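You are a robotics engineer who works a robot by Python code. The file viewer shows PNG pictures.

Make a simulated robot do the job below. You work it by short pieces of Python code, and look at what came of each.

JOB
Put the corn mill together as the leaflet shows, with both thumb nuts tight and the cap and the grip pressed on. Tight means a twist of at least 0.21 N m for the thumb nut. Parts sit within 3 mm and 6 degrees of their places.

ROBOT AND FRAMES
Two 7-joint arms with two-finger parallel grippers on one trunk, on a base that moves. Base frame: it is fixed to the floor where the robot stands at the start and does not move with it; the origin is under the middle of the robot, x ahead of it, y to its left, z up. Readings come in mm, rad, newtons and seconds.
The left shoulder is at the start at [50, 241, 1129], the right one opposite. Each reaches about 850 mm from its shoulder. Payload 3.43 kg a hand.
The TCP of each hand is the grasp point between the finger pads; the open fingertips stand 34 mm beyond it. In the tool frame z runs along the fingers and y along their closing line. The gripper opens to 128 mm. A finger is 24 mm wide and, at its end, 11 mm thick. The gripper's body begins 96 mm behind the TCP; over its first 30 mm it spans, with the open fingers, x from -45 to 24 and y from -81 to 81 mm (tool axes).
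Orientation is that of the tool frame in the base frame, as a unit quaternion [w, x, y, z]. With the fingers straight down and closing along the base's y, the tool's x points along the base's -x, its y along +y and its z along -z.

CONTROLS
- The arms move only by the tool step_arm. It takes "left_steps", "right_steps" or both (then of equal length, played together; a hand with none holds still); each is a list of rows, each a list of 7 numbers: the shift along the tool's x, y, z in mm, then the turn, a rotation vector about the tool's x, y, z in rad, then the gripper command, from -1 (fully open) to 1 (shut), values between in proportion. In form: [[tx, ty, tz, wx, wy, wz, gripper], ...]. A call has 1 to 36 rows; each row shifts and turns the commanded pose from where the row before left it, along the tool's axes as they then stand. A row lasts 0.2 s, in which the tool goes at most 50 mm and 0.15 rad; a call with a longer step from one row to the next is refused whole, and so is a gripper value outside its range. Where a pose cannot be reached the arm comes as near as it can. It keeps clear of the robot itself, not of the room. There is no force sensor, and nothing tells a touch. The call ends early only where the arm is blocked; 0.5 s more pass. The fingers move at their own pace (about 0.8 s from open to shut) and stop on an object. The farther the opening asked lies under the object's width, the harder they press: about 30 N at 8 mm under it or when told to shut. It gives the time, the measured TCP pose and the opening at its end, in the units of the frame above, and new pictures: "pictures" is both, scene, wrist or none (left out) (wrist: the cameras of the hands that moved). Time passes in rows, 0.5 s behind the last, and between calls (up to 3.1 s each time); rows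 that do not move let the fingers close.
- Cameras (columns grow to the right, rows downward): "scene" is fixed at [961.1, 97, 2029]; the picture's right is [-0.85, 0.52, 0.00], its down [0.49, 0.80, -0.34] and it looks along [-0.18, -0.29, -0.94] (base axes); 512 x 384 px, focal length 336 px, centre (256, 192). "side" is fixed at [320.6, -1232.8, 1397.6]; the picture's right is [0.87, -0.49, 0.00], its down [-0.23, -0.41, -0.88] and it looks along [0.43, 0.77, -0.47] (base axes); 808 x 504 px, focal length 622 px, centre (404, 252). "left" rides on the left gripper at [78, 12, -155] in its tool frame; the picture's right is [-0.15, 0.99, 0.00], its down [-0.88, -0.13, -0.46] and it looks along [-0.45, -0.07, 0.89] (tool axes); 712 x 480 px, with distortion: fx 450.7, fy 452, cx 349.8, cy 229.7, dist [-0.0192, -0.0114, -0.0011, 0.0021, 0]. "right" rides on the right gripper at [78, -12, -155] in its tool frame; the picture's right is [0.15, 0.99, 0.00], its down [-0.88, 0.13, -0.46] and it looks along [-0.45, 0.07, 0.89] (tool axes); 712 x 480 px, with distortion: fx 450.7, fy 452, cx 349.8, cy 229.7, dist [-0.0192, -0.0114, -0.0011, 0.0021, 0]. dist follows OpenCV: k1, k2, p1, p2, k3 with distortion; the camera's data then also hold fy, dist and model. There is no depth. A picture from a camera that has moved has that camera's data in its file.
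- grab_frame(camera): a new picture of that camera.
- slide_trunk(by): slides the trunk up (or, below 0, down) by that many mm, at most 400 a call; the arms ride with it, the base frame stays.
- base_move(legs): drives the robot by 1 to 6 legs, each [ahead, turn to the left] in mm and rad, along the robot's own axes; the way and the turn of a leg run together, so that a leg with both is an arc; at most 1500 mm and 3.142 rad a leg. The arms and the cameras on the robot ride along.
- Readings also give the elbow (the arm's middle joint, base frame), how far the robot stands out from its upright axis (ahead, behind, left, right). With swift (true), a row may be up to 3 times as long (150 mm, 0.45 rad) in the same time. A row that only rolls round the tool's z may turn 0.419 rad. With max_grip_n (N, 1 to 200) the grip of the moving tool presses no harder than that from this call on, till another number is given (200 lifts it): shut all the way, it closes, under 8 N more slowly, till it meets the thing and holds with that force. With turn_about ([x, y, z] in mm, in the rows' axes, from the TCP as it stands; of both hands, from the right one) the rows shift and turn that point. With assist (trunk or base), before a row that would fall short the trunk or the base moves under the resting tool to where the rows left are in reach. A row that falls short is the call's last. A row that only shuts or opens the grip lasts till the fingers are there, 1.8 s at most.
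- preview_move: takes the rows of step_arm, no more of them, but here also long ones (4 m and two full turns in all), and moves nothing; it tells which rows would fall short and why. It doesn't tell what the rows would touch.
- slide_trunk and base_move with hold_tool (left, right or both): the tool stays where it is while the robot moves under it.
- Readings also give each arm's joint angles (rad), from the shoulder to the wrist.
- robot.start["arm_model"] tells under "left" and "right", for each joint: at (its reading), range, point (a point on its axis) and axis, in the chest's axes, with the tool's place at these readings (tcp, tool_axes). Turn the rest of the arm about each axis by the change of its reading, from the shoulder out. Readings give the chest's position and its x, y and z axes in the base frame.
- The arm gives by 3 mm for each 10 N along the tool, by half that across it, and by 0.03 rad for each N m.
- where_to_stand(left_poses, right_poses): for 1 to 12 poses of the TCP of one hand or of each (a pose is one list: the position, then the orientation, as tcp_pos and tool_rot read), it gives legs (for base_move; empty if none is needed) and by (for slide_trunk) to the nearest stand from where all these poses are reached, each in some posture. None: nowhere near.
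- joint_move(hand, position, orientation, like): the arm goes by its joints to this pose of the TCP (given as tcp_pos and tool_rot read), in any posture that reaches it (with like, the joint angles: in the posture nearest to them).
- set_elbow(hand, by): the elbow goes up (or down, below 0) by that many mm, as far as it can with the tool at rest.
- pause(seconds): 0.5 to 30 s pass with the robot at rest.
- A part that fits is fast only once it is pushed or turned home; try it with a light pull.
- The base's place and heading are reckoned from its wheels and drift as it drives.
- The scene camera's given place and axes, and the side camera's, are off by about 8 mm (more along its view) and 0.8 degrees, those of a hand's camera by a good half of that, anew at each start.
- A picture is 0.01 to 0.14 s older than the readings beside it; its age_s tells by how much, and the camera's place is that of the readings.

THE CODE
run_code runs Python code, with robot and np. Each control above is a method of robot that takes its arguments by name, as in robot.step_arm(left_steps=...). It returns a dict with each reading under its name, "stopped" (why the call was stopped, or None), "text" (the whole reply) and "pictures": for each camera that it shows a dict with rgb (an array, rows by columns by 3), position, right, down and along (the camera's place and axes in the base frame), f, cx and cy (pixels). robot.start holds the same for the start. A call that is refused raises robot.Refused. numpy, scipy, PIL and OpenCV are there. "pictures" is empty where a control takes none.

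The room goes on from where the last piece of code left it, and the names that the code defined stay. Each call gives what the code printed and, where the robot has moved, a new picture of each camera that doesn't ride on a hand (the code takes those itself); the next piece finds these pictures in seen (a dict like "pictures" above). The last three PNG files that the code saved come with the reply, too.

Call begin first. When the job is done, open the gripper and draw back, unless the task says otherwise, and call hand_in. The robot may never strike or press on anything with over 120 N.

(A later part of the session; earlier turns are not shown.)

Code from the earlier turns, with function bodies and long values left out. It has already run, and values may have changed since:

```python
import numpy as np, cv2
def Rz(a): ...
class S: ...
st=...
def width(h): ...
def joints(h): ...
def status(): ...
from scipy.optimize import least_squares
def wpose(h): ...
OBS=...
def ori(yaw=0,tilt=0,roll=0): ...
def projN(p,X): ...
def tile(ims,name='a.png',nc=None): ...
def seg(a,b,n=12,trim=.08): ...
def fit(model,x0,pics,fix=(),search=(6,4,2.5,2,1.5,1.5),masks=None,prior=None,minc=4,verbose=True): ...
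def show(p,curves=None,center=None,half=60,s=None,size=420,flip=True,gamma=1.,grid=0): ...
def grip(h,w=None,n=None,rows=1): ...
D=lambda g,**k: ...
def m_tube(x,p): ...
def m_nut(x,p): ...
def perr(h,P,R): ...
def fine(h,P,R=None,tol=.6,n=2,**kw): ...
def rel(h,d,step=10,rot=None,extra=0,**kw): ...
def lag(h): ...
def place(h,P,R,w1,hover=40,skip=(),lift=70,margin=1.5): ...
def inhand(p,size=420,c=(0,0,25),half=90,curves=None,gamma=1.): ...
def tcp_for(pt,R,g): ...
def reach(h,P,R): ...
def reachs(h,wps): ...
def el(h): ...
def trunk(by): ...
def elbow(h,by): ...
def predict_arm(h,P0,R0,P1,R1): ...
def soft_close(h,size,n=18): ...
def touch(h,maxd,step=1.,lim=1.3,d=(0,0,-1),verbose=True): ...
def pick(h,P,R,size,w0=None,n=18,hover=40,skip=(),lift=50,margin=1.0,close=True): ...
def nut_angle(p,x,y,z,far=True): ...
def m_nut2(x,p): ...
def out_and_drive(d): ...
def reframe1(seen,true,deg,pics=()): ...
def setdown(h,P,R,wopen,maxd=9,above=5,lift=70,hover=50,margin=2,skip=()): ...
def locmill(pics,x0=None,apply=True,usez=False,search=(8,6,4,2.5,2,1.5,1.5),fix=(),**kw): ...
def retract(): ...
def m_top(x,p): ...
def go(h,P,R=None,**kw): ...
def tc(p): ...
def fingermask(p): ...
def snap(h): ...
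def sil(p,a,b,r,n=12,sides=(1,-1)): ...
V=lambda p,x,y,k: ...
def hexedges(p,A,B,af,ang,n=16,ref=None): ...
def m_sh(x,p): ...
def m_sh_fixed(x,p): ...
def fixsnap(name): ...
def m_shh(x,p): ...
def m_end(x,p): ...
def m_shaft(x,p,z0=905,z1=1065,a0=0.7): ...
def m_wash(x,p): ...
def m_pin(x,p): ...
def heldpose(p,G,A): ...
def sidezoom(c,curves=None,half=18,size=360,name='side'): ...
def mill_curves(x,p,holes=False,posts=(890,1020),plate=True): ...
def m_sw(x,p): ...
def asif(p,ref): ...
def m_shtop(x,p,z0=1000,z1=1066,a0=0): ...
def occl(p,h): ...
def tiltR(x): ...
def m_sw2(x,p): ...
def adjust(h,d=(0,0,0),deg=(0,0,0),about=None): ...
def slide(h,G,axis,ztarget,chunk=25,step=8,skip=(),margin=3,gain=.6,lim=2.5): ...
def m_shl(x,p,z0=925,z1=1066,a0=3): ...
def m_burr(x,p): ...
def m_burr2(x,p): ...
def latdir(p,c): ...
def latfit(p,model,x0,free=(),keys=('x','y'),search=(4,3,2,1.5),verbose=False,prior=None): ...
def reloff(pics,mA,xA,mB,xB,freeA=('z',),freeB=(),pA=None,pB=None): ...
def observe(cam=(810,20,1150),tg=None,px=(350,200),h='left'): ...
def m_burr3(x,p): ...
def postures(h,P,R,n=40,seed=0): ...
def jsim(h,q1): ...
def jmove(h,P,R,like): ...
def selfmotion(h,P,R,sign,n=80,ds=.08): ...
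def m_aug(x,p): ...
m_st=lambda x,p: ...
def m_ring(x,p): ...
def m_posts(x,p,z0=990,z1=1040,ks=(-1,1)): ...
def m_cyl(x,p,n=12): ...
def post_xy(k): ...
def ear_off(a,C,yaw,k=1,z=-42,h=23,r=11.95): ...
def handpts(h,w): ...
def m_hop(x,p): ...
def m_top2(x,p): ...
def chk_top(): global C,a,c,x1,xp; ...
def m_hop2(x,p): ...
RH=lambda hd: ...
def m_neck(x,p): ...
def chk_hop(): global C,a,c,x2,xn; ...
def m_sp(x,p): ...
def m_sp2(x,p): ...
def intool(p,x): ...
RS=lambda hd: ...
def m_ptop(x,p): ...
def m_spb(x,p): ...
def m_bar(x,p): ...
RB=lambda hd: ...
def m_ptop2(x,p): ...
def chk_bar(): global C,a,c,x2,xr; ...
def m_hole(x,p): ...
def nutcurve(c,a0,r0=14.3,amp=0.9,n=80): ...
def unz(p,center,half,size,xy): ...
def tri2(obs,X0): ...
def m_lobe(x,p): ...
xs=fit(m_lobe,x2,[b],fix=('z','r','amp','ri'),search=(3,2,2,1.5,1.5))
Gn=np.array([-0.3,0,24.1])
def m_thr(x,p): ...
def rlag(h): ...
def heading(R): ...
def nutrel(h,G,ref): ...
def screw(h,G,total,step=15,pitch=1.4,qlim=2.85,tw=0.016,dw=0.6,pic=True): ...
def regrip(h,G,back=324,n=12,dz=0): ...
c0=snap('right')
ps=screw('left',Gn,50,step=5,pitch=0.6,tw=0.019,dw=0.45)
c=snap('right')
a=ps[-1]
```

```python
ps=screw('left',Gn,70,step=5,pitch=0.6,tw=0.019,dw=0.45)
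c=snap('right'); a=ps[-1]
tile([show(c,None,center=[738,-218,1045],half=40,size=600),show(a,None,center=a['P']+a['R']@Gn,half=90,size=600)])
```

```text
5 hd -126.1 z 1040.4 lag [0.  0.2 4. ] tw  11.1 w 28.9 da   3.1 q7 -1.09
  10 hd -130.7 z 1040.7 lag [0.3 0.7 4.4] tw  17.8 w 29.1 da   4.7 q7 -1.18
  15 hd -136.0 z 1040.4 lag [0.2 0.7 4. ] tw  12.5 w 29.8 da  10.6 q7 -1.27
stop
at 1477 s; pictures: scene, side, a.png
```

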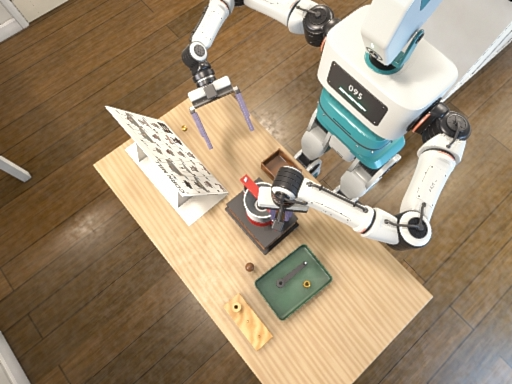

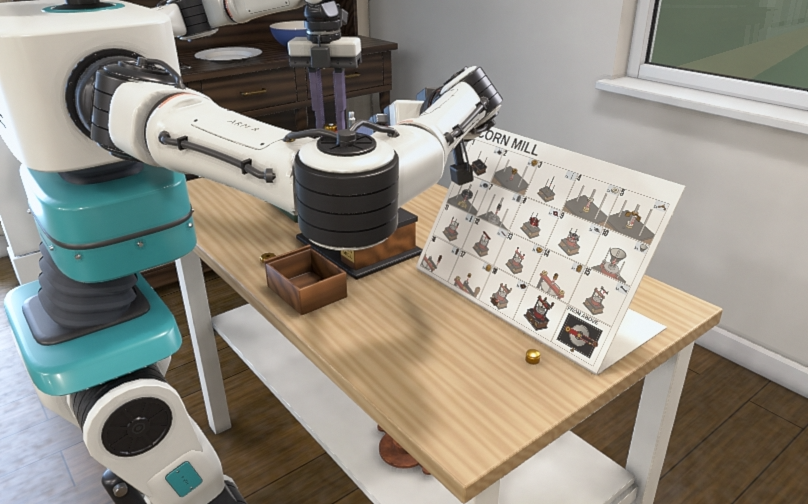

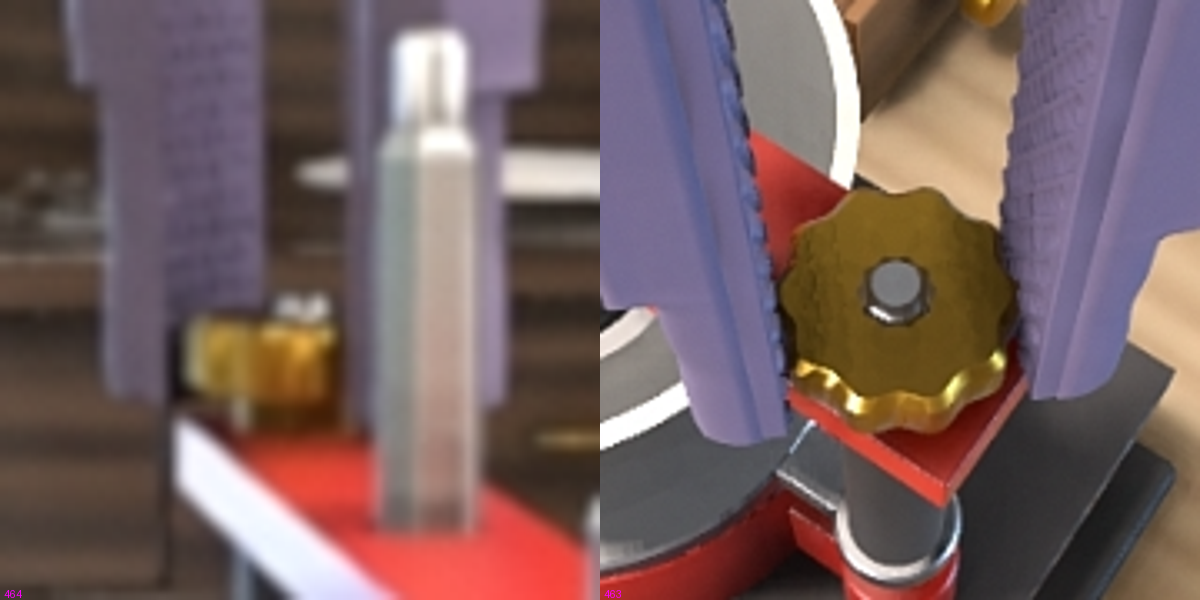

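```python
h0=heading(wpose('left')[1]); tw0=rlag('left')[2]
grip('left',None,6); grip('left',39); print('spring back mrad',(rlag('left')[2]-tw0)*1000, width('left'))
rel('left',[0,0,0],5,rot=[0,0,np.radians(72+10)])
da,p,x=nutrel('left',Gn,xs); print('da',da,intool(p,x),heading(p['R']),rlag('left')[2]*1000)
if abs(da)<6:
    rel('left',[0,0,0],5,rot=[0,0,np.radians(da)])
    soft_close('left',29,36); da,p,x=nutrel('left',Gn,xs); print('closed',width('left'),da,x['a']%36,rlag('left')[2]*1000)
    ps=screw('left',Gn,12,step=2,pitch=0.3,tw=0.024,dw=0.4)
    a=ps[-1]
    tile([show(p,None,center=p['P']+p['R']@Gn,half=90,size=600),show(a,None,center=a['P']+a['R']@Gn,half=90,size=600)])
```

```text
spring back mrad -5.533450458652369 38.4
da 0.3232734344452979 [-2.   -0.79 24.07] -54.310984087660216 8.203889782635292
closed 28.6 0.521483062479632 18.02449118730514 -0.9528347492502369
   2 hd  -55.4 z 1040.8 lag [-0.2  0.9  4.4] tw  18.6 w 28.6 da   1.0 q7 0.12
   4 hd  -57.1 z 1040.4 lag [-0.7  1.1  4.1] tw  23.5 w 28.8 da   3.0 q7 0.10
   6 hd  -59.3 z 1040.3 lag [-0.6  1.   4. ] tw  19.3 w 29.5 da   5.0 q7 0.05
stop
at 1486 s; pictures: scene, side, a.png
```

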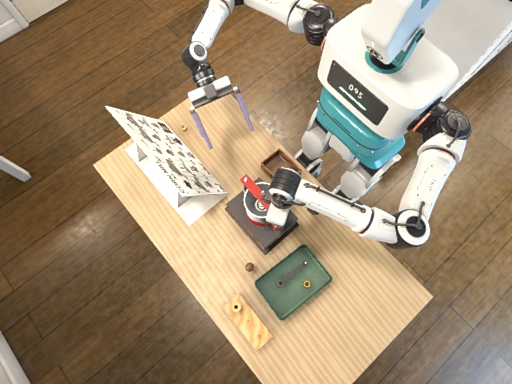

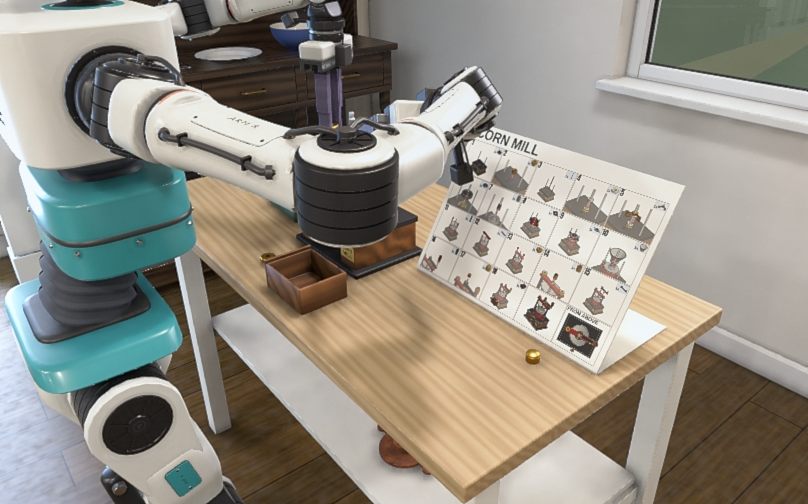

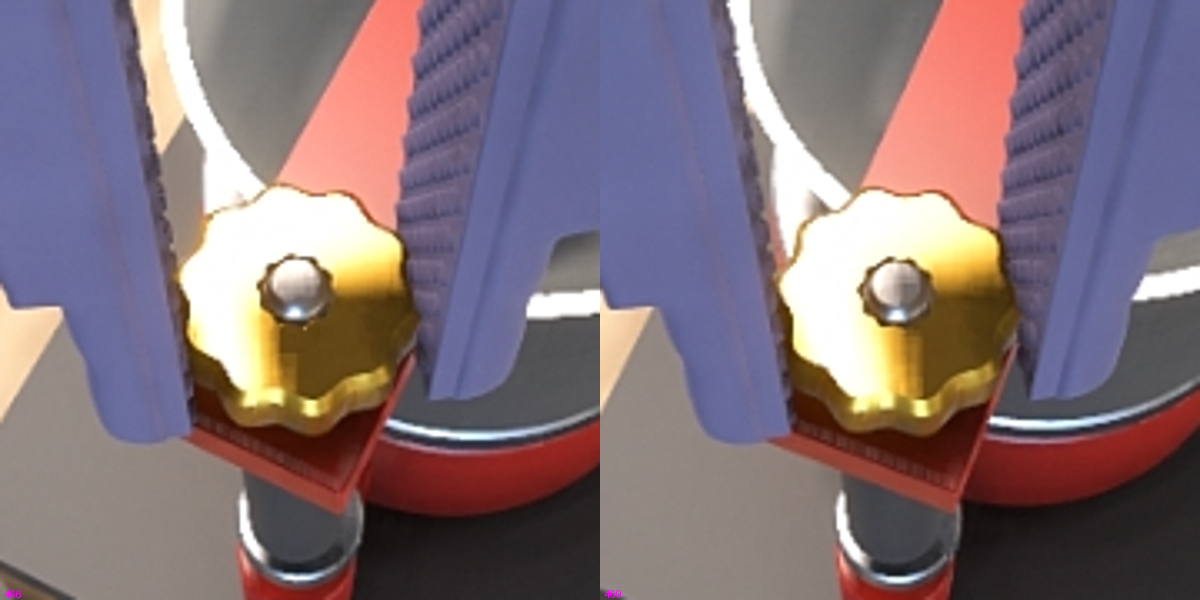

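```python
grip('left',None,6); grip('left',40)
rel('left',[0,0,25],10); rel('left',[0,0,60],20)
a=snap('left'); locmill([a],apply=False,posts=(950,1010))
OBS['nutL']=('cyl',738.3,-218.5,1025,1042,15.5)
go('left',[620,-200,1090],ori(-25,0)); grip('left',48)
go('left',[560,-190,930],ori(-25,0)); NP=[snap('left')]
go('left',[558,-241,900],ori(0,0)); NP.append(snap('left')); status()
tile([show(p,None,center=[558,-241,817],half=60,size=600) for p in NP]+[show(a,None,center=[738,-218,1040],half=120,size=600)])
```

```text
x=739.70 y=-296.24 z=883.27(±1.07) yaw=0.57 | inl 66/176 rms 0.33
left [666.7, -58.7, 899.4] [0.001, 0.01, 1.0, -0.002] w 47.8 q [1.445, 0.48, -1.777, 2.154, 1.325, -1.41, 1.705] el [689.7, 236.9, 1184.8]
right [794.8, -338.1, 1094.5] [0.38, -0.473, 0.719, 0.338] w 127.8 q [1.196, 1.368, -1.203, 1.908, 2.403, -0.935, -0.965] el [468.6, -666.4, 1202.2]
base [350.5, -124.2, -0.017] chest [354.3, -122.4, 1226.9] trunk [-397.0, 4.0] out [527.0, 280.0, 428.0, 604.0] t 1496.8
at 1497 s; pictures: scene, side, a.png
```

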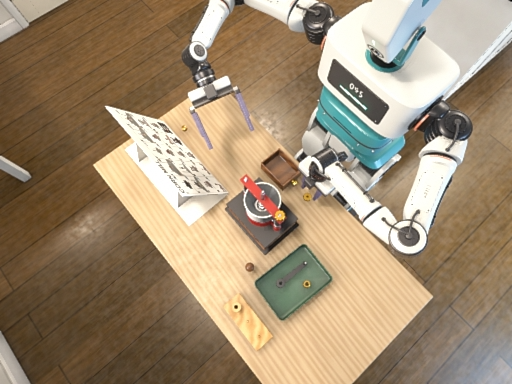

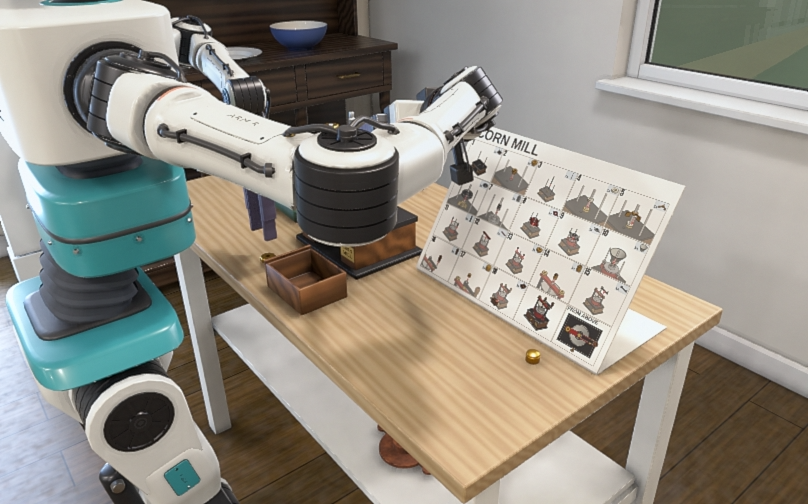

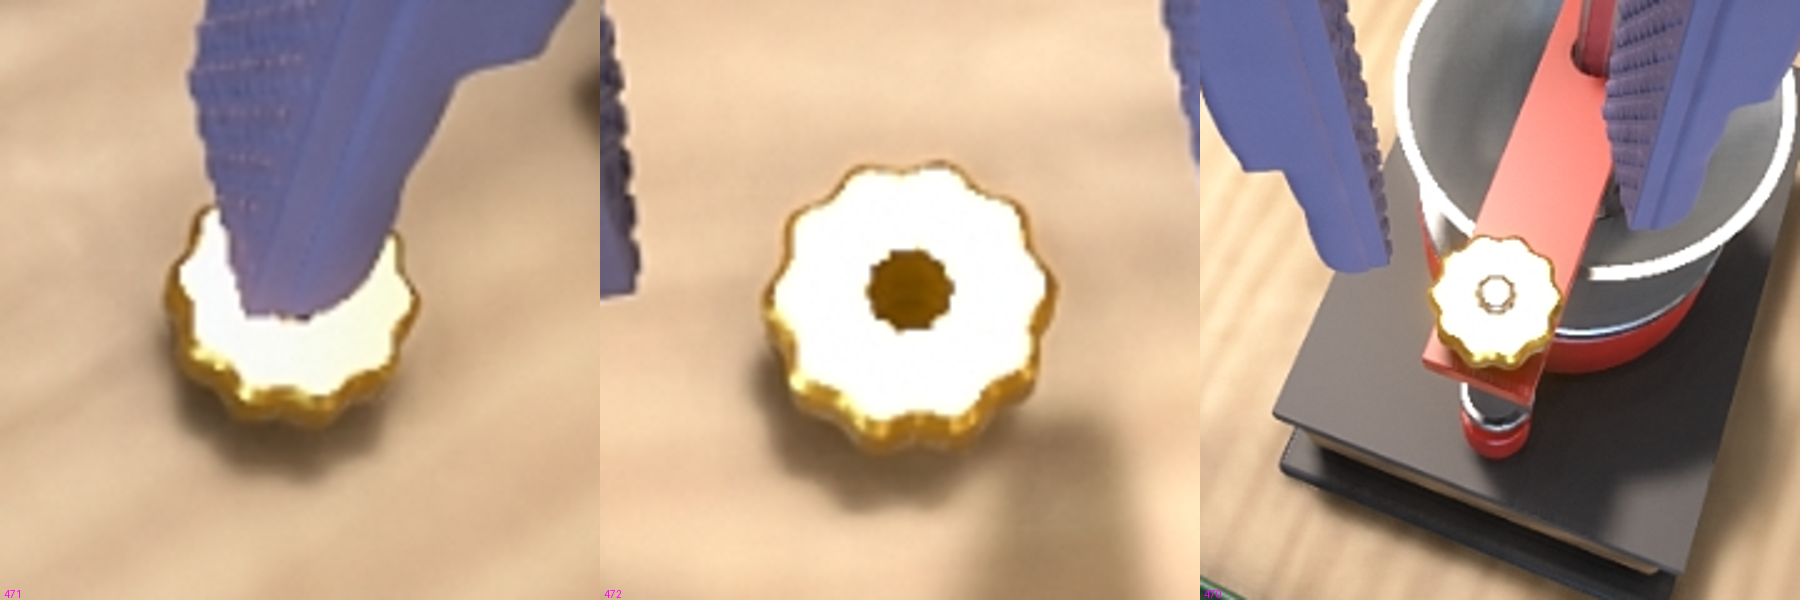

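```python
q1=unz(NP[1],[558,-241,817],60,600,(310,290))
s=least_squares(lambda X: np.array(projN(NP[1],np.array([[X[0],X[1],817.3]]))).reshape(-1)[:2]-q1,[558,-241]); X=np.r_[s.x,817.3]
an=nut_angle(NP[1],X[0],X[1],X[2]-1); print(X,an)
x1=fit(m_lobe,dict(xs,x=X[0],y=X[1],z=X[2],a=an[0]),[NP[1]],fix=('z','r','amp','ri'),search=(3,2,2,1.5,1.5))
hd=(x1['a']+30)%36-30; print('heading',hd)
OBS.pop('nut1')
Rn=ori(hd,0); Pn=np.array([x1['x'],x1['y'],817.3+23.3])
grip('left',40); print(width('left'))
go('left',Pn+[0,0,22],Rn,margin=3); 
go('left',Pn,Rn,margin=2,step=8); fine('left',Pn,Rn,n=1,margin=2)
a=snap('left'); x2=fit(m_lobe,x1,[a],fix=('z','r','amp','ri'),search=(3,2,2,1.5,1.5)); print(intool(a,x2),heading(a['R']))
x3=fit(m_lobe,x1,[a,NP[1]],fix=('r','amp','ri'),search=(3,2,2,1.5,1.5))
tile([show(a,m_lobe(x2,a),center=X,half=110,size=800)])
```

```text
[ 558.84 -242.2   817.3 ] (10.7, 13.77, 0.6)
x=558.44 y=-242.57 z=817.30 a=12.67(±1.04) r=14.05 amp=0.68 ri=4.58 | inl 89/89 rms 0.29
heading -23.332476323167185
40.8
x=558.11 y=-241.98 z=817.30 a=13.47(±0.88) r=14.05 amp=0.68 ri=4.58 | inl 88/89 rms 0.34
[ 0.81  0.4  22.77] -22.898104474198174
x=559.44 y=-242.75 z=814.54(±0.50) a=13.03(±0.66) r=14.05 amp=0.68 ri=4.58 | inl 174/178 rms 0.33
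at 1501 s; pictures: scene, side, a.png
```

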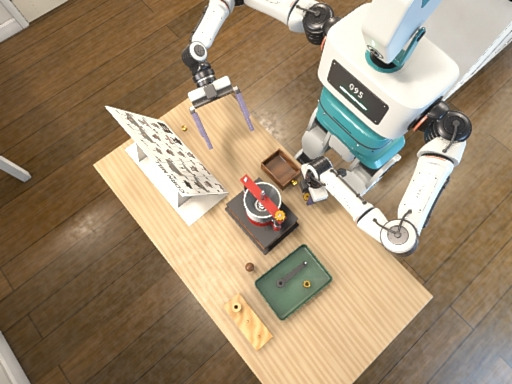

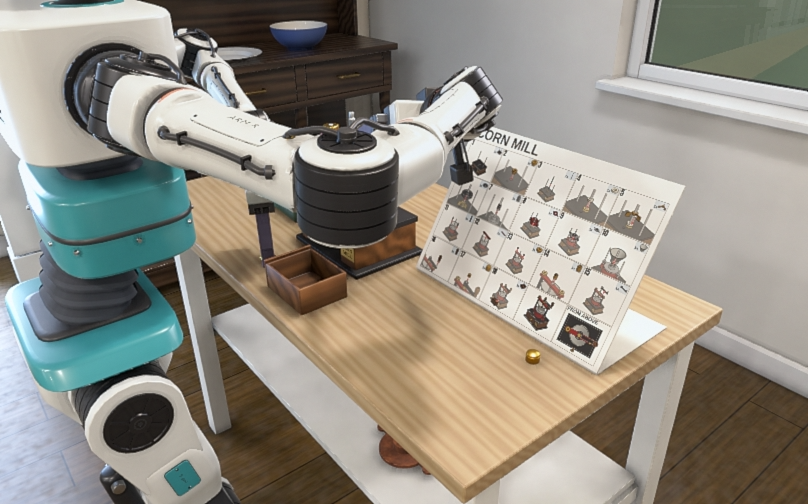

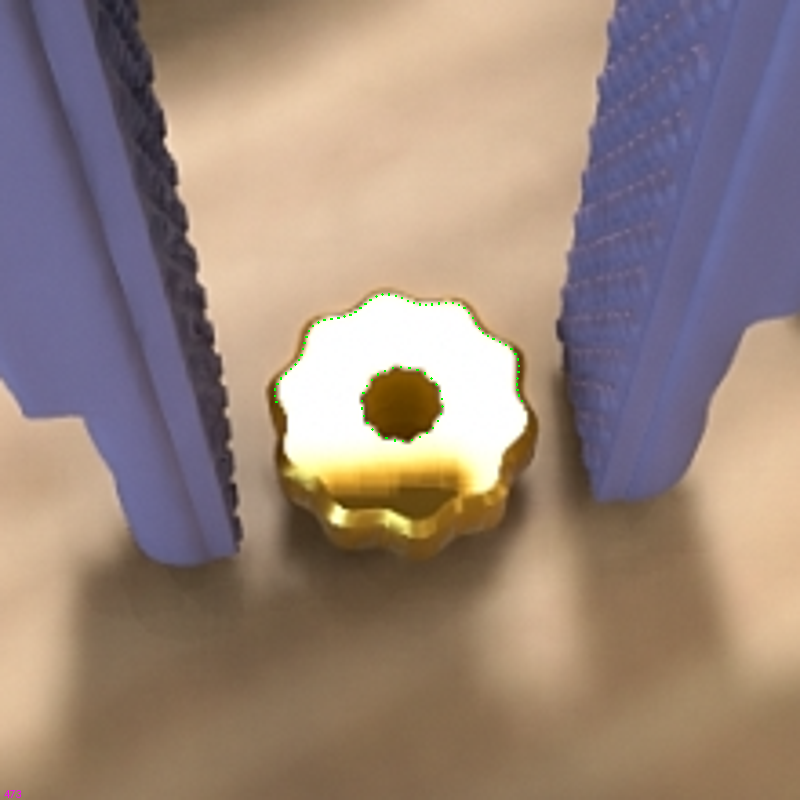

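```python
rel('left',a['R']@np.array([0,0.4,0]),3)
soft_close('left',29,18); print(width('left'))
rel('left',[0,0,15],5); rel('left',[0,0,55],15)
da,p,x=nutrel('left',Gn,xs); print(da,intool(p,x),width('left'))
go('left',[600,-220,1060],ori(-20,0))
go('left',[700,-300,1150],ori(-10,0),margin=8)
Rn=ori(0,0)
go('left',tcp_for([740.3,-374.4,1125],Rn,Gn),Rn,margin=5)
go('left',tcp_for([740.3,-374.4,1084],Rn,Gn),Rn,margin=3,step=10); fine('left',tcp_for([740.3,-374.4,1084],Rn,Gn),Rn,n=1,margin=3)
da,a,x2=nutrel('left',Gn,xs); c=snap('right'); C=a['P']+a['R']@Gn; print(da,intool(a,x2),C); status()
po,l=latfit(a,m_thr,dict(x=740.3,y=-374.4,r=3.85),('r',)); print(po,l, l@[po['x']-x2['x'],po['y']-x2['y']])
tile([show(a,m_lobe(x2,a)+m_thr(po,a)+[seg(np.array([x2['x'],x2['y'],1025]),np.array([x2['x'],x2['y'],1085]),12)],center=C-[0,0,25],half=70,size=800),show(c,None,center=C-[0,0,30],half=60,size=800)])
```

```text
28.9
0.1555730566948057 [ 1.03  0.09 24.1 ] 28.8
0.22356100465253448 [ 1.01  0.16 24.1 ] [ 739.61 -374.72 1082.33]
left [846.1, -195.4, 1106.4] [0.002, 0.009, 1.0, 0.001] w 28.8 q [1.826, -0.084, -1.553, 1.021, 1.787, -1.698, 1.124] el [703.9, 64.5, 1301.0]
right [794.9, -338.0, 1094.3] [0.379, -0.474, 0.72, 0.339] w 127.8 q [1.189, 1.367, -1.182, 1.909, 2.4, -0.942, -0.953] el [469.6, -668.4, 1198.5]
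base [350.5, -124.2, -0.017] chest [352.7, -123.5, 1222.8] trunk [-394.0, 7.0] out [540.0, 280.0, 296.0, 604.0] t 1514.8
{'x': np.float64(740.1315235065183), 'y': np.float64(-375.6785066477913), 'r': 4.207760229609171} [0.13 0.99] -0.8698620282016349
at 1515 s; pictures: scene, side, a.png
```

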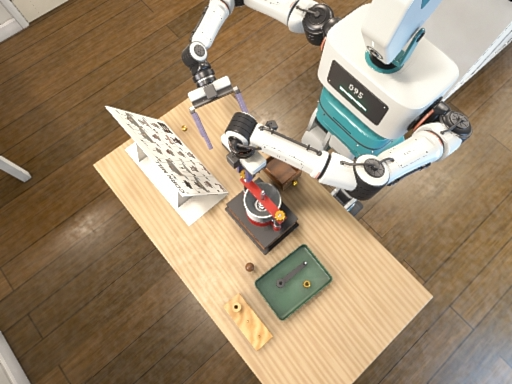

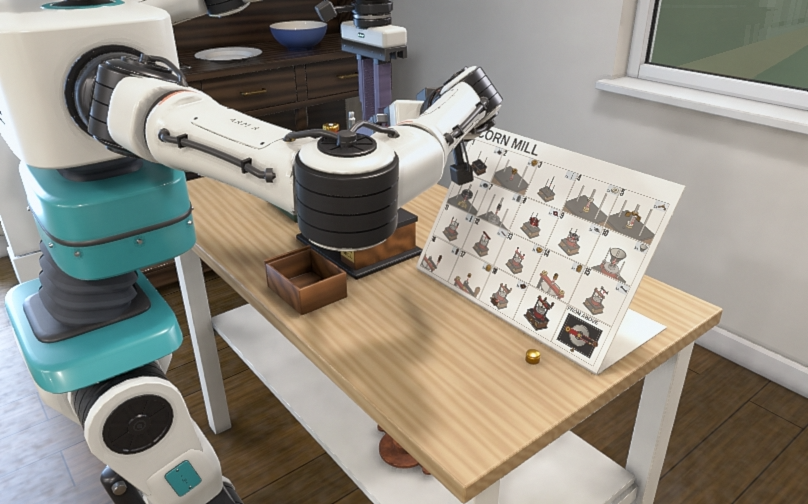

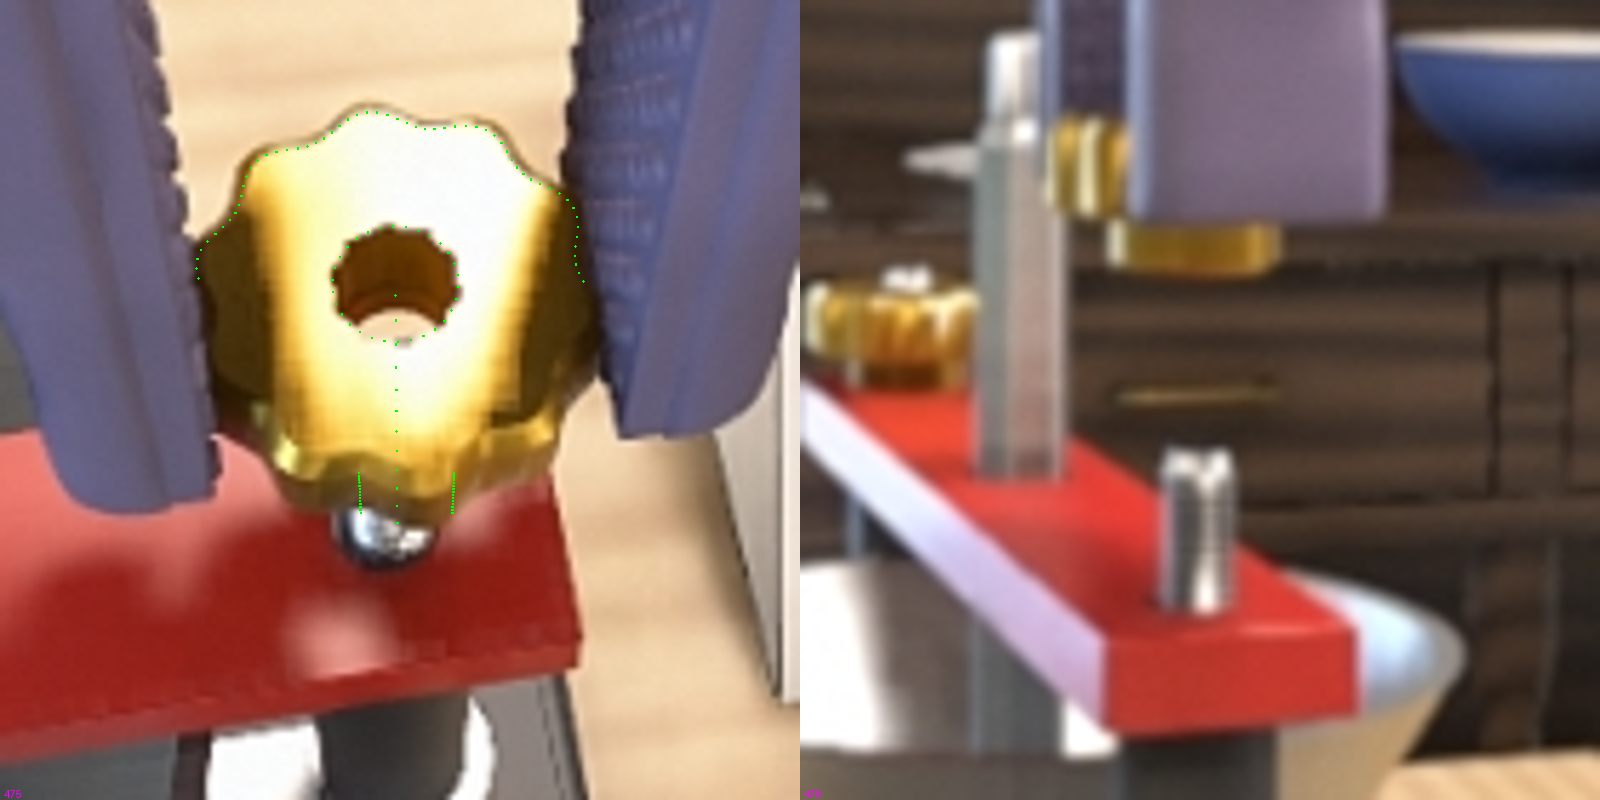

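```python
Gn2=np.array([0.7,0.1,24.8])
rel('left',[0.5,0.6,-16],6)
c0=snap('right'); print(wpose('left')[0]+wpose('left')[1]@Gn2)
r=touch('left',22,1.2,lim=1.7)
da,a,x2=nutrel('left',Gn2,xs); c=snap('right'); C=a['P']+a['R']@Gn2; print(C,da,intool(a,x2))
tile([show(c0,None,center=[740,-374,1045],half=50,size=600),show(c,None,center=[740,-374,1045],half=50,size=600),show(a,m_lobe(x2,a),center=C,half=60,size=600)])
```

```text
[ 739.56 -374.23 1066.28]
touch [(1.2, 0.0), (2.4, 0.5), (3.6, 1.4), (4.8, 0.8), (6.0, 1.3), (7.2, 0.8), (8.4, 0.4), (9.6, 0.4), (10.8, 0.1), (12.0, 0.7), (13.2, -0.4), (14.4, -0.5), (15.6, -0.0), (16.8, 0.0), (18.0, 0.4), (19.2, 1.7)] HIT pos [ 741.53 -373.89 1073.63]
[ 740.64 -373.82 1048.72] 0.06987156671685213 [ 0.71  0.05 24.8 ]
at 1524 s; pictures: scene, side, a.png
```

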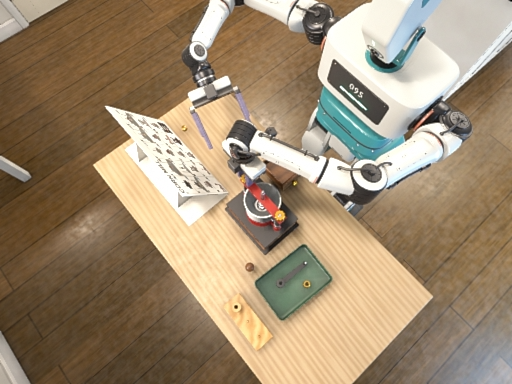

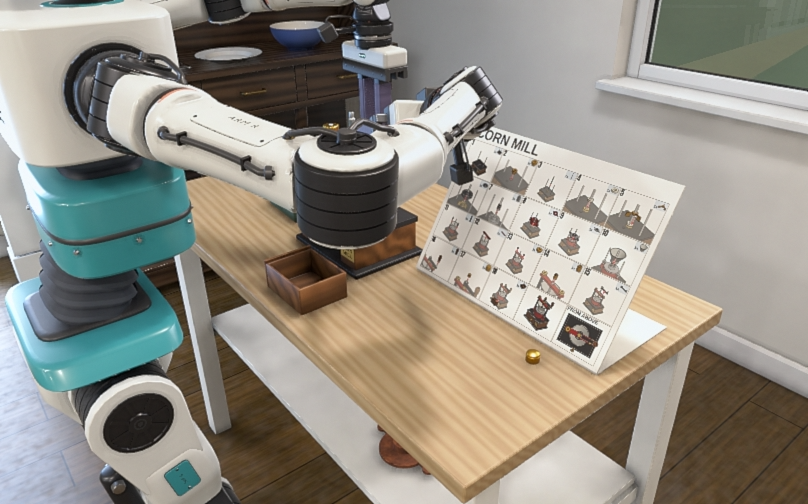

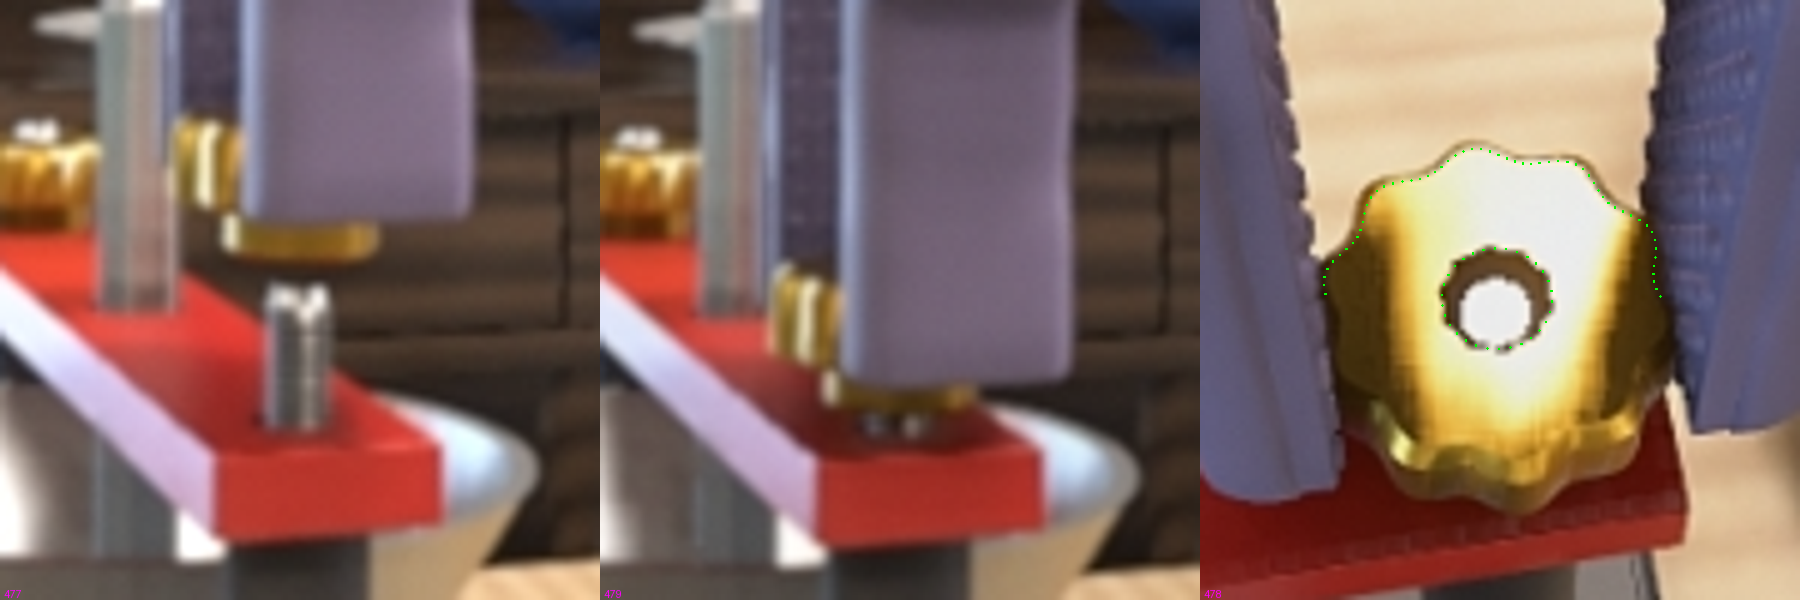

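```python
P0,R0=wpose('right'); go('right',P0+[-8,-40,0],R0)
def screw(h,G,total,step=15,pitch=1.25,qlim=2.85,tw=0.016,dw=0.6,pic=True,quiet=False):
    done=0; w0=width(h); out=[]; T=[]
    while done<total-1e-6:
        q=joints(h)[6]
        if q-np.radians(step)<-qlim: print('joint end'); break
        l=lag(h); R=wpose(h)[1]; g=R@G; g[2]=0
        d=g-Rz(-np.radians(step))@g
        rel(h,[d[0]+0.12*l[0],d[1]+0.12*l[1],-pitch*step/360],5,rot=[0,0,-np.radians(step)]); done+=step
        P,R=wpose(h); l=lag(h); rl=rlag(h); da=0
        if pic:
            try: da,p,x=nutrel(h,G,xs); out.append(p)
            except Exception as e: da=np.nan
        T.append(rl[2]*1000)
        s='%4d hd %6.1f z %6.1f lag %s tw %5.1f w %.1f da %5.1f q7 %.2f'%(done,heading(R),(P+R@G)[2],np.round(l,1),rl[2]*1000,width(h),da,joints(h)[6])
        if not quiet: print(s)
        if abs(rl[2])>tw or abs(width(h)-w0)>dw: print('stop'); break
    if quiet: print(s,'| tw',np.round(T))
    st.turned+=done
    return out
st.turned=0
grip('left',None,14)
ps=screw('left',Gn2,225,step=22.5,quiet=True)
c=snap('right'); a=ps[-1]; status()
tile([show(c,None,center=[740,-374,1045],half=45,size=600),show(a,None,center=a['P']+a['R']@Gn,half=90,size=600)])
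```

```text
225 hd  135.4 z 1047.7 lag [-0.1 -0.4  0.4] tw   6.7 w 28.8 da  -0.6 q7 -2.78 | tw [ 6.  4.  1.  8.  7.  3. 12.  2.  9.  7.]
left [846.8, -195.4, 1072.8] [0.002, 0.921, -0.39, -0.002] w 28.8 q [1.703, -0.068, -1.473, 1.063, 1.649, -1.71, -2.779] el [712.0, 68.0, 1262.8]
right [787.1, -377.7, 1095.1] [0.379, -0.474, 0.719, 0.339] w 127.8 q [1.152, 1.445, -1.157, 1.859, 2.482, -1.026, -1.065] el [450.1, -669.9, 1207.6]
base [350.5, -124.2, -0.017] chest [353.2, -122.8, 1221.9] trunk [-394.0, 7.0] out [564.0, 280.0, 295.0, 606.0] t 1536.7
at 1537 s; pictures: scene, side, a.png
```

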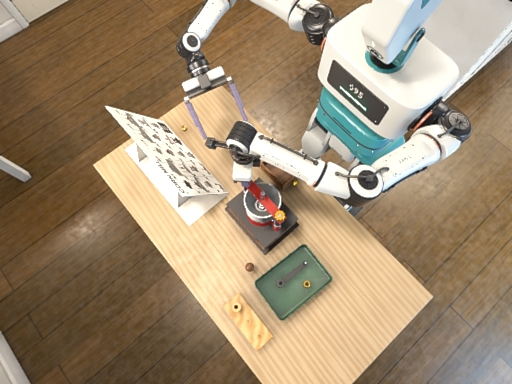

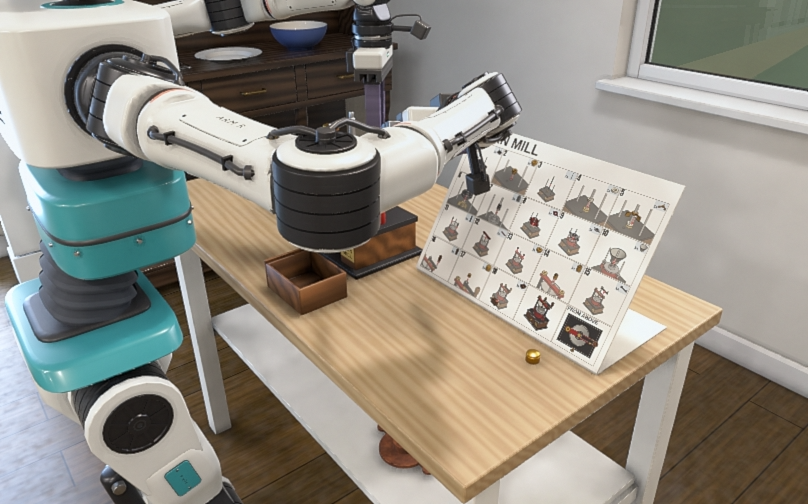

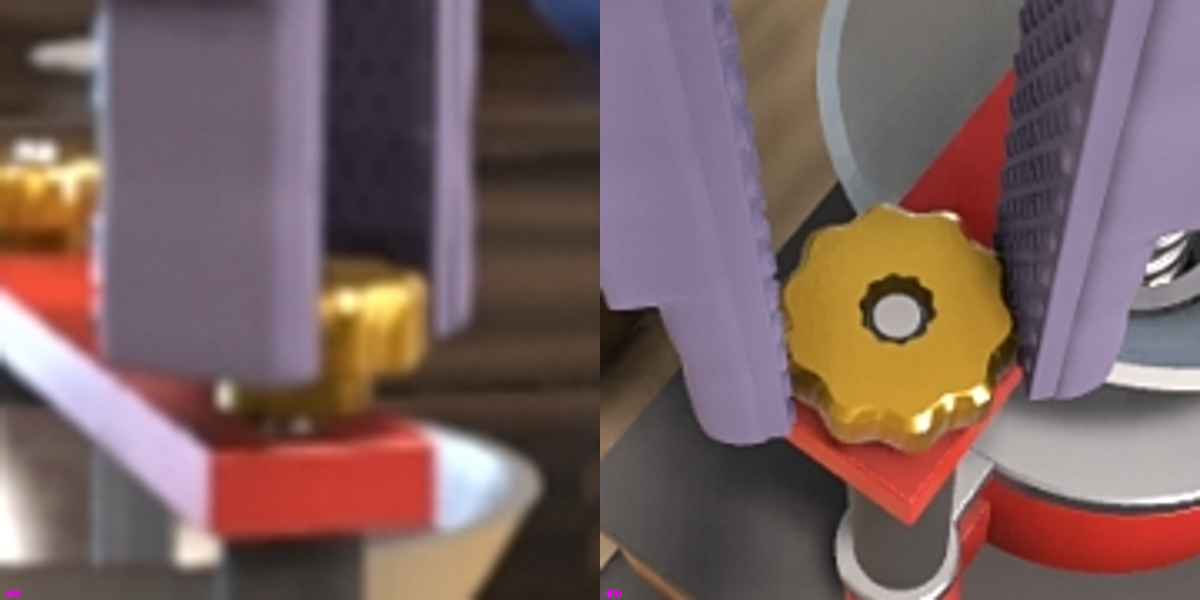

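```python
def regrip(h,G,zt,back=324,n=14):
    grip(h,None,6); grip(h,39)
    if width(h)<36: grip(h,39)
    assert width(h)>36
    for k in range(3): rel(h,[0,0,0],5,rot=[0,0,np.radians(back/3)])
    P,R=wpose(h); dz=zt-(P+R@G)[2]; rel(h,[0,0,dz],3)
    da,p,x=nutrel(h,G,xs); g=intool(p,x); print('before close: dz %.1f da %.1f'%(dz,da),g,'q7',joints(h)[6],p['P']+p['R']@G)
    if abs(da)<8 and np.hypot(g[0]-G[0],g[1]-G[1])<2.2:
        d=p['R']@np.array([0.4*(g[0]-G[0]),g[1]-G[1],0]); rel(h,d,3,rot=[0,0,np.radians(0.5*da)])
    else:
        tile([show(p,m_lobe(x,p),center=p['P']+p['R']@G,half=60,size=700)]); raise RuntimeError('check')
    soft_close(h,29,n); da,p,x=nutrel(h,G,xs); print('closed',width(h),'da %.1f'%da,intool(p,x),lag(h)); return p
Gn=np.array([0,0,24.0]); ims=[]
for k in range(2):
    back=324 if joints('left')[6]+np.radians(324)<2.93 else 288
    regrip('left',Gn,1048.2-st.turned/360*1.25,back=back)
    ps=screw('left',Gn,330,step=22,quiet=True); print('turned',st.turned)
    c=snap('right'); a=ps[-1]
    ims+=[show(c,None,center=[740,-374,1045],half=45,size=500),show(a,None,center=a['P']+a['R']@Gn,half=90,size=500)]
tile(ims,nc=4)
```

```text
before close: dz -1.3 da -0.4 [-0.93 -0.95 24.  ] q7 2.857 [ 738.46 -374.8  1046.06]
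closed 29.3 da 0.3 [-0.34 -0.12 24.  ] [-0.76 -1.1   0.85]
joint end
 308 hd  151.4 z 1044.7 lag [-0.4 -0.1 -1. ] tw   9.8 w 29.2 da   0.9 q7 -2.50 | tw [ 7.  8.  8.  7.  4.  8.  7.  1.  9.  9. 10.  6.  5. 10.]
turned 533.0
before close: dz -0.5 da 3.4 [-0.25 -0.1  24.  ] q7 2.508 [ 739.43 -374.48 1046.63]
closed 28.7 da -1.7 [-0.04  0.04 24.  ] [-0.74  0.09  1.54]
joint end
 308 hd  132.9 z 1046.2 lag [ 0.2 -0.2  2. ] tw   7.4 w 28.9 da  -1.5 q7 -2.82 | tw [12. 10.  8.  7.  8.  9.  6.  6.  5.  4. 12. 13. 10.  7.]
turned 841.0
at 1598 s; pictures: scene, side, a.png
```

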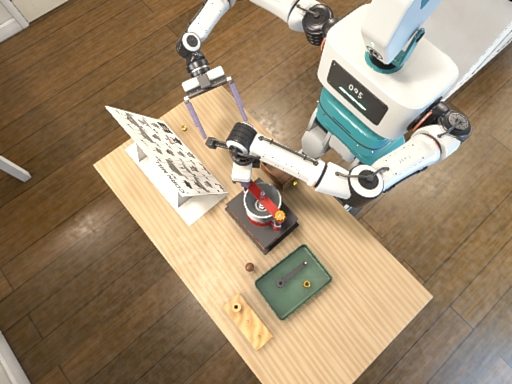

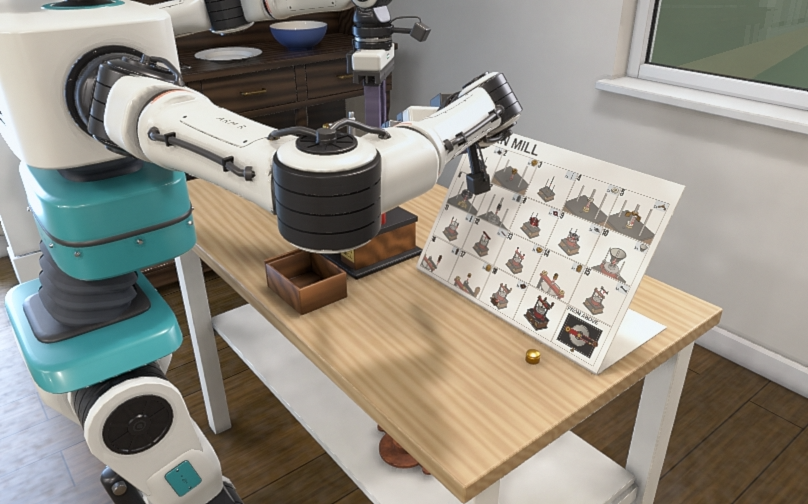

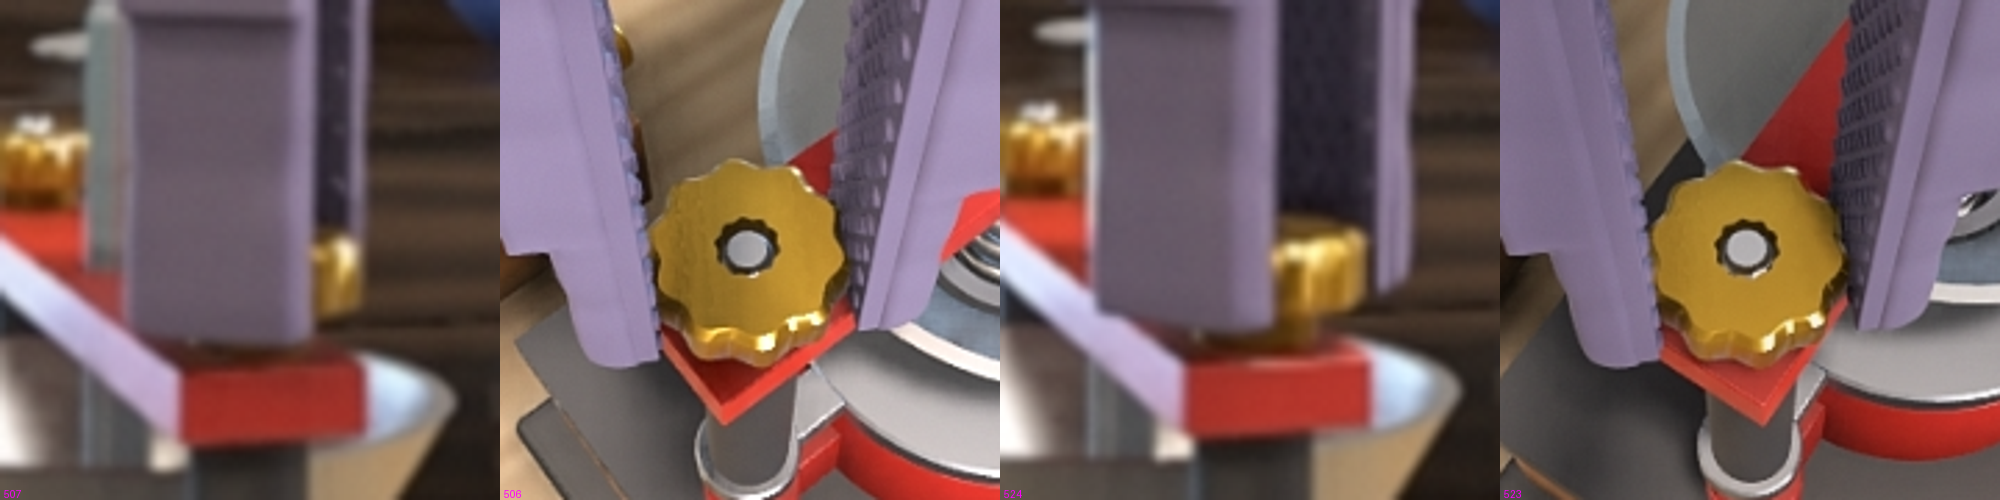

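```python
ims=[]
for k in range(2):
    back=324 if joints('left')[6]+np.radians(324)<2.93 else 288
    regrip('left',Gn,1048.2-st.turned/360*1.25,back=back); print('tw at rest',rlag('left')[2]*1000)
    ps=screw('left',Gn,min(320,1440-st.turned),step=20,quiet=True,tw=0.02); print('turned',st.turned)
    c=snap('right'); a=ps[-1]
    ims+=[show(c,None,center=[740,-374,1045],half=45,size=500),show(a,None,center=a['P']+a['R']@Gn,half=90,size=500)]
tile(ims,nc=4)
```

```text
before close: dz -0.6 da 2.9 [-0.11  0.47 24.01] q7 2.813 [ 740.64 -373.92 1046.12]
closed 29.1 da 0.9 [ 0.27 -0.02 24.  ] [0.75 0.96 1.44]
tw at rest 4.854950742604524
 320 hd  138.6 z 1044.4 lag [-0.1  0.5  2. ] tw  10.5 w 29.1 da   0.2 q7 -2.72 | tw [ 7.  8. 11.  9.  9. 10.  8.  7.  4. 10. 10.  8.  8.  3. 10. 10.]
turned 1161.0
before close: dz -2.1 da 0.2 [-0.89 -0.73 23.99] q7 2.293 [ 738.74 -374.07 1043.66]
closed 29.0 da 0.3 [-0.48 -0.08 24.  ] [-0.1   0.96  3.14]
tw at rest 7.9691544701266555
 280 hd  146.6 z 1042.7 lag [ 0.3 -0.5  3.4] tw  10.2 w 28.8 da   2.8 q7 -2.58 | tw [ 8.  7.  5.  7.  9.  9.  5.  8.  8.  7.  9.  7.  7. 10.]
turned 1441.0
at 1657 s; pictures: scene, side, a.png
```

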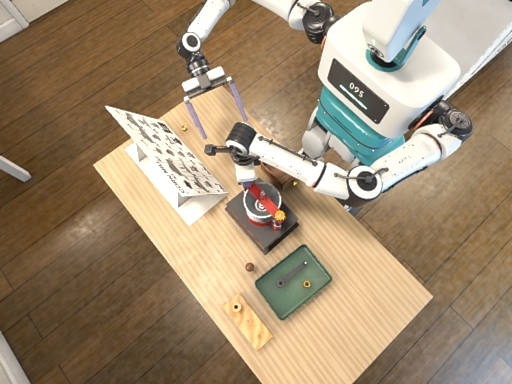

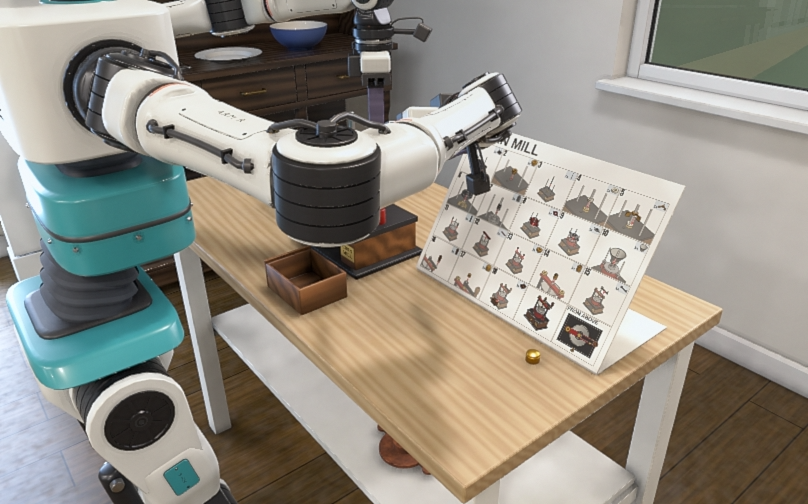

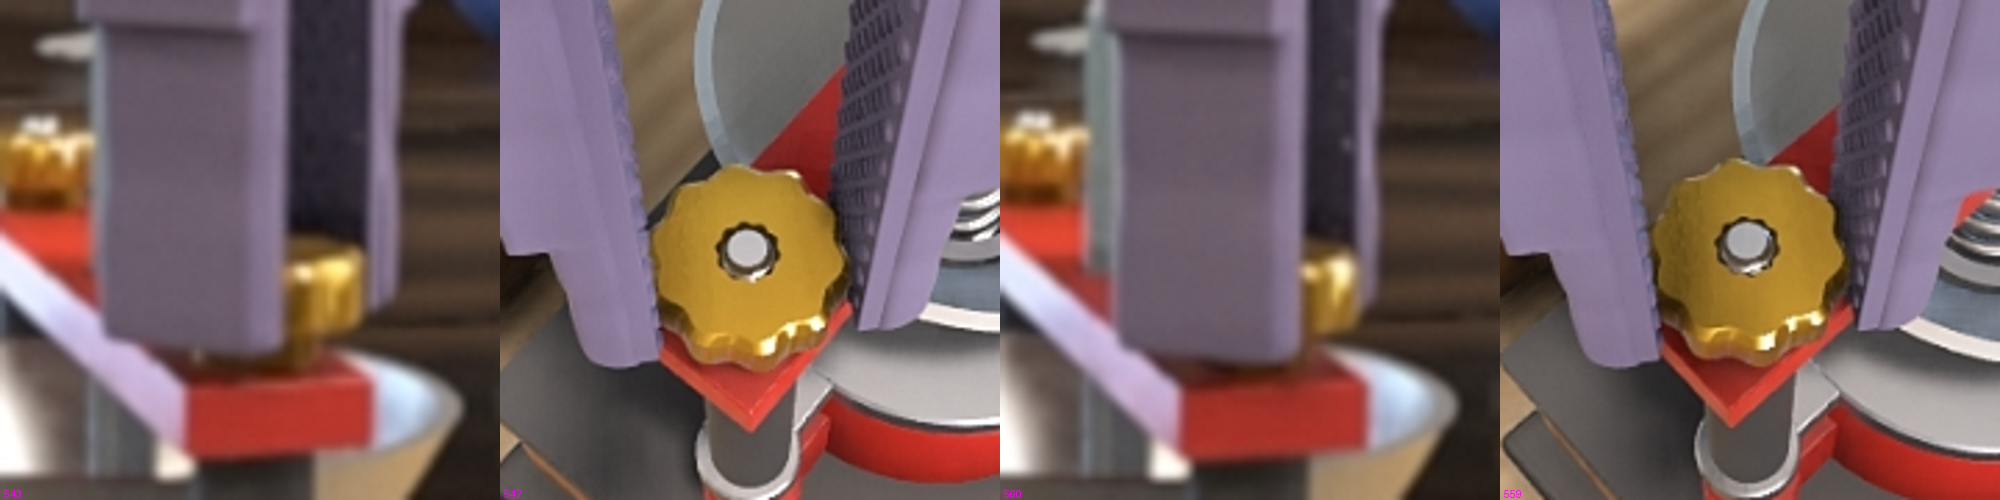

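```python
regrip('left',Gn,1042.8,back=252,n=25); t0=rlag('left')[2]; print('tw at rest',t0*1000)
ps=screw('left',Gn,240,step=6,tw=t0+0.02,dw=0.45,pitch=0.8); print('turned',st.turned)
c=snap('right'); a=ps[-1]
tile([show(c,None,center=[740,-374,1045],half=45,size=600),show(a,None,center=a['P']+a['R']@Gn,half=90,size=600)])
```

```text
before close: dz -0.6 da -1.5 [-0.43 -0.21 24.  ] q7 1.815 [ 739.81 -374.73 1042.71]
closed 28.7 da -2.4 [-0.24 -0.05 24.  ] [-0.84 -1.46  4.53]
tw at rest 3.4327510321974875
   6 hd   32.5 z 1043.6 lag [-0.2 -0.9  4.9] tw  20.2 w 29.1 da  -0.3 q7 1.71
  12 hd   26.2 z 1044.0 lag [-0.1 -1.   5.3] tw  15.6 w 29.3 da  10.1 q7 1.60
stop
turned 1453.0
at 1672 s; pictures: scene, side, a.png
```

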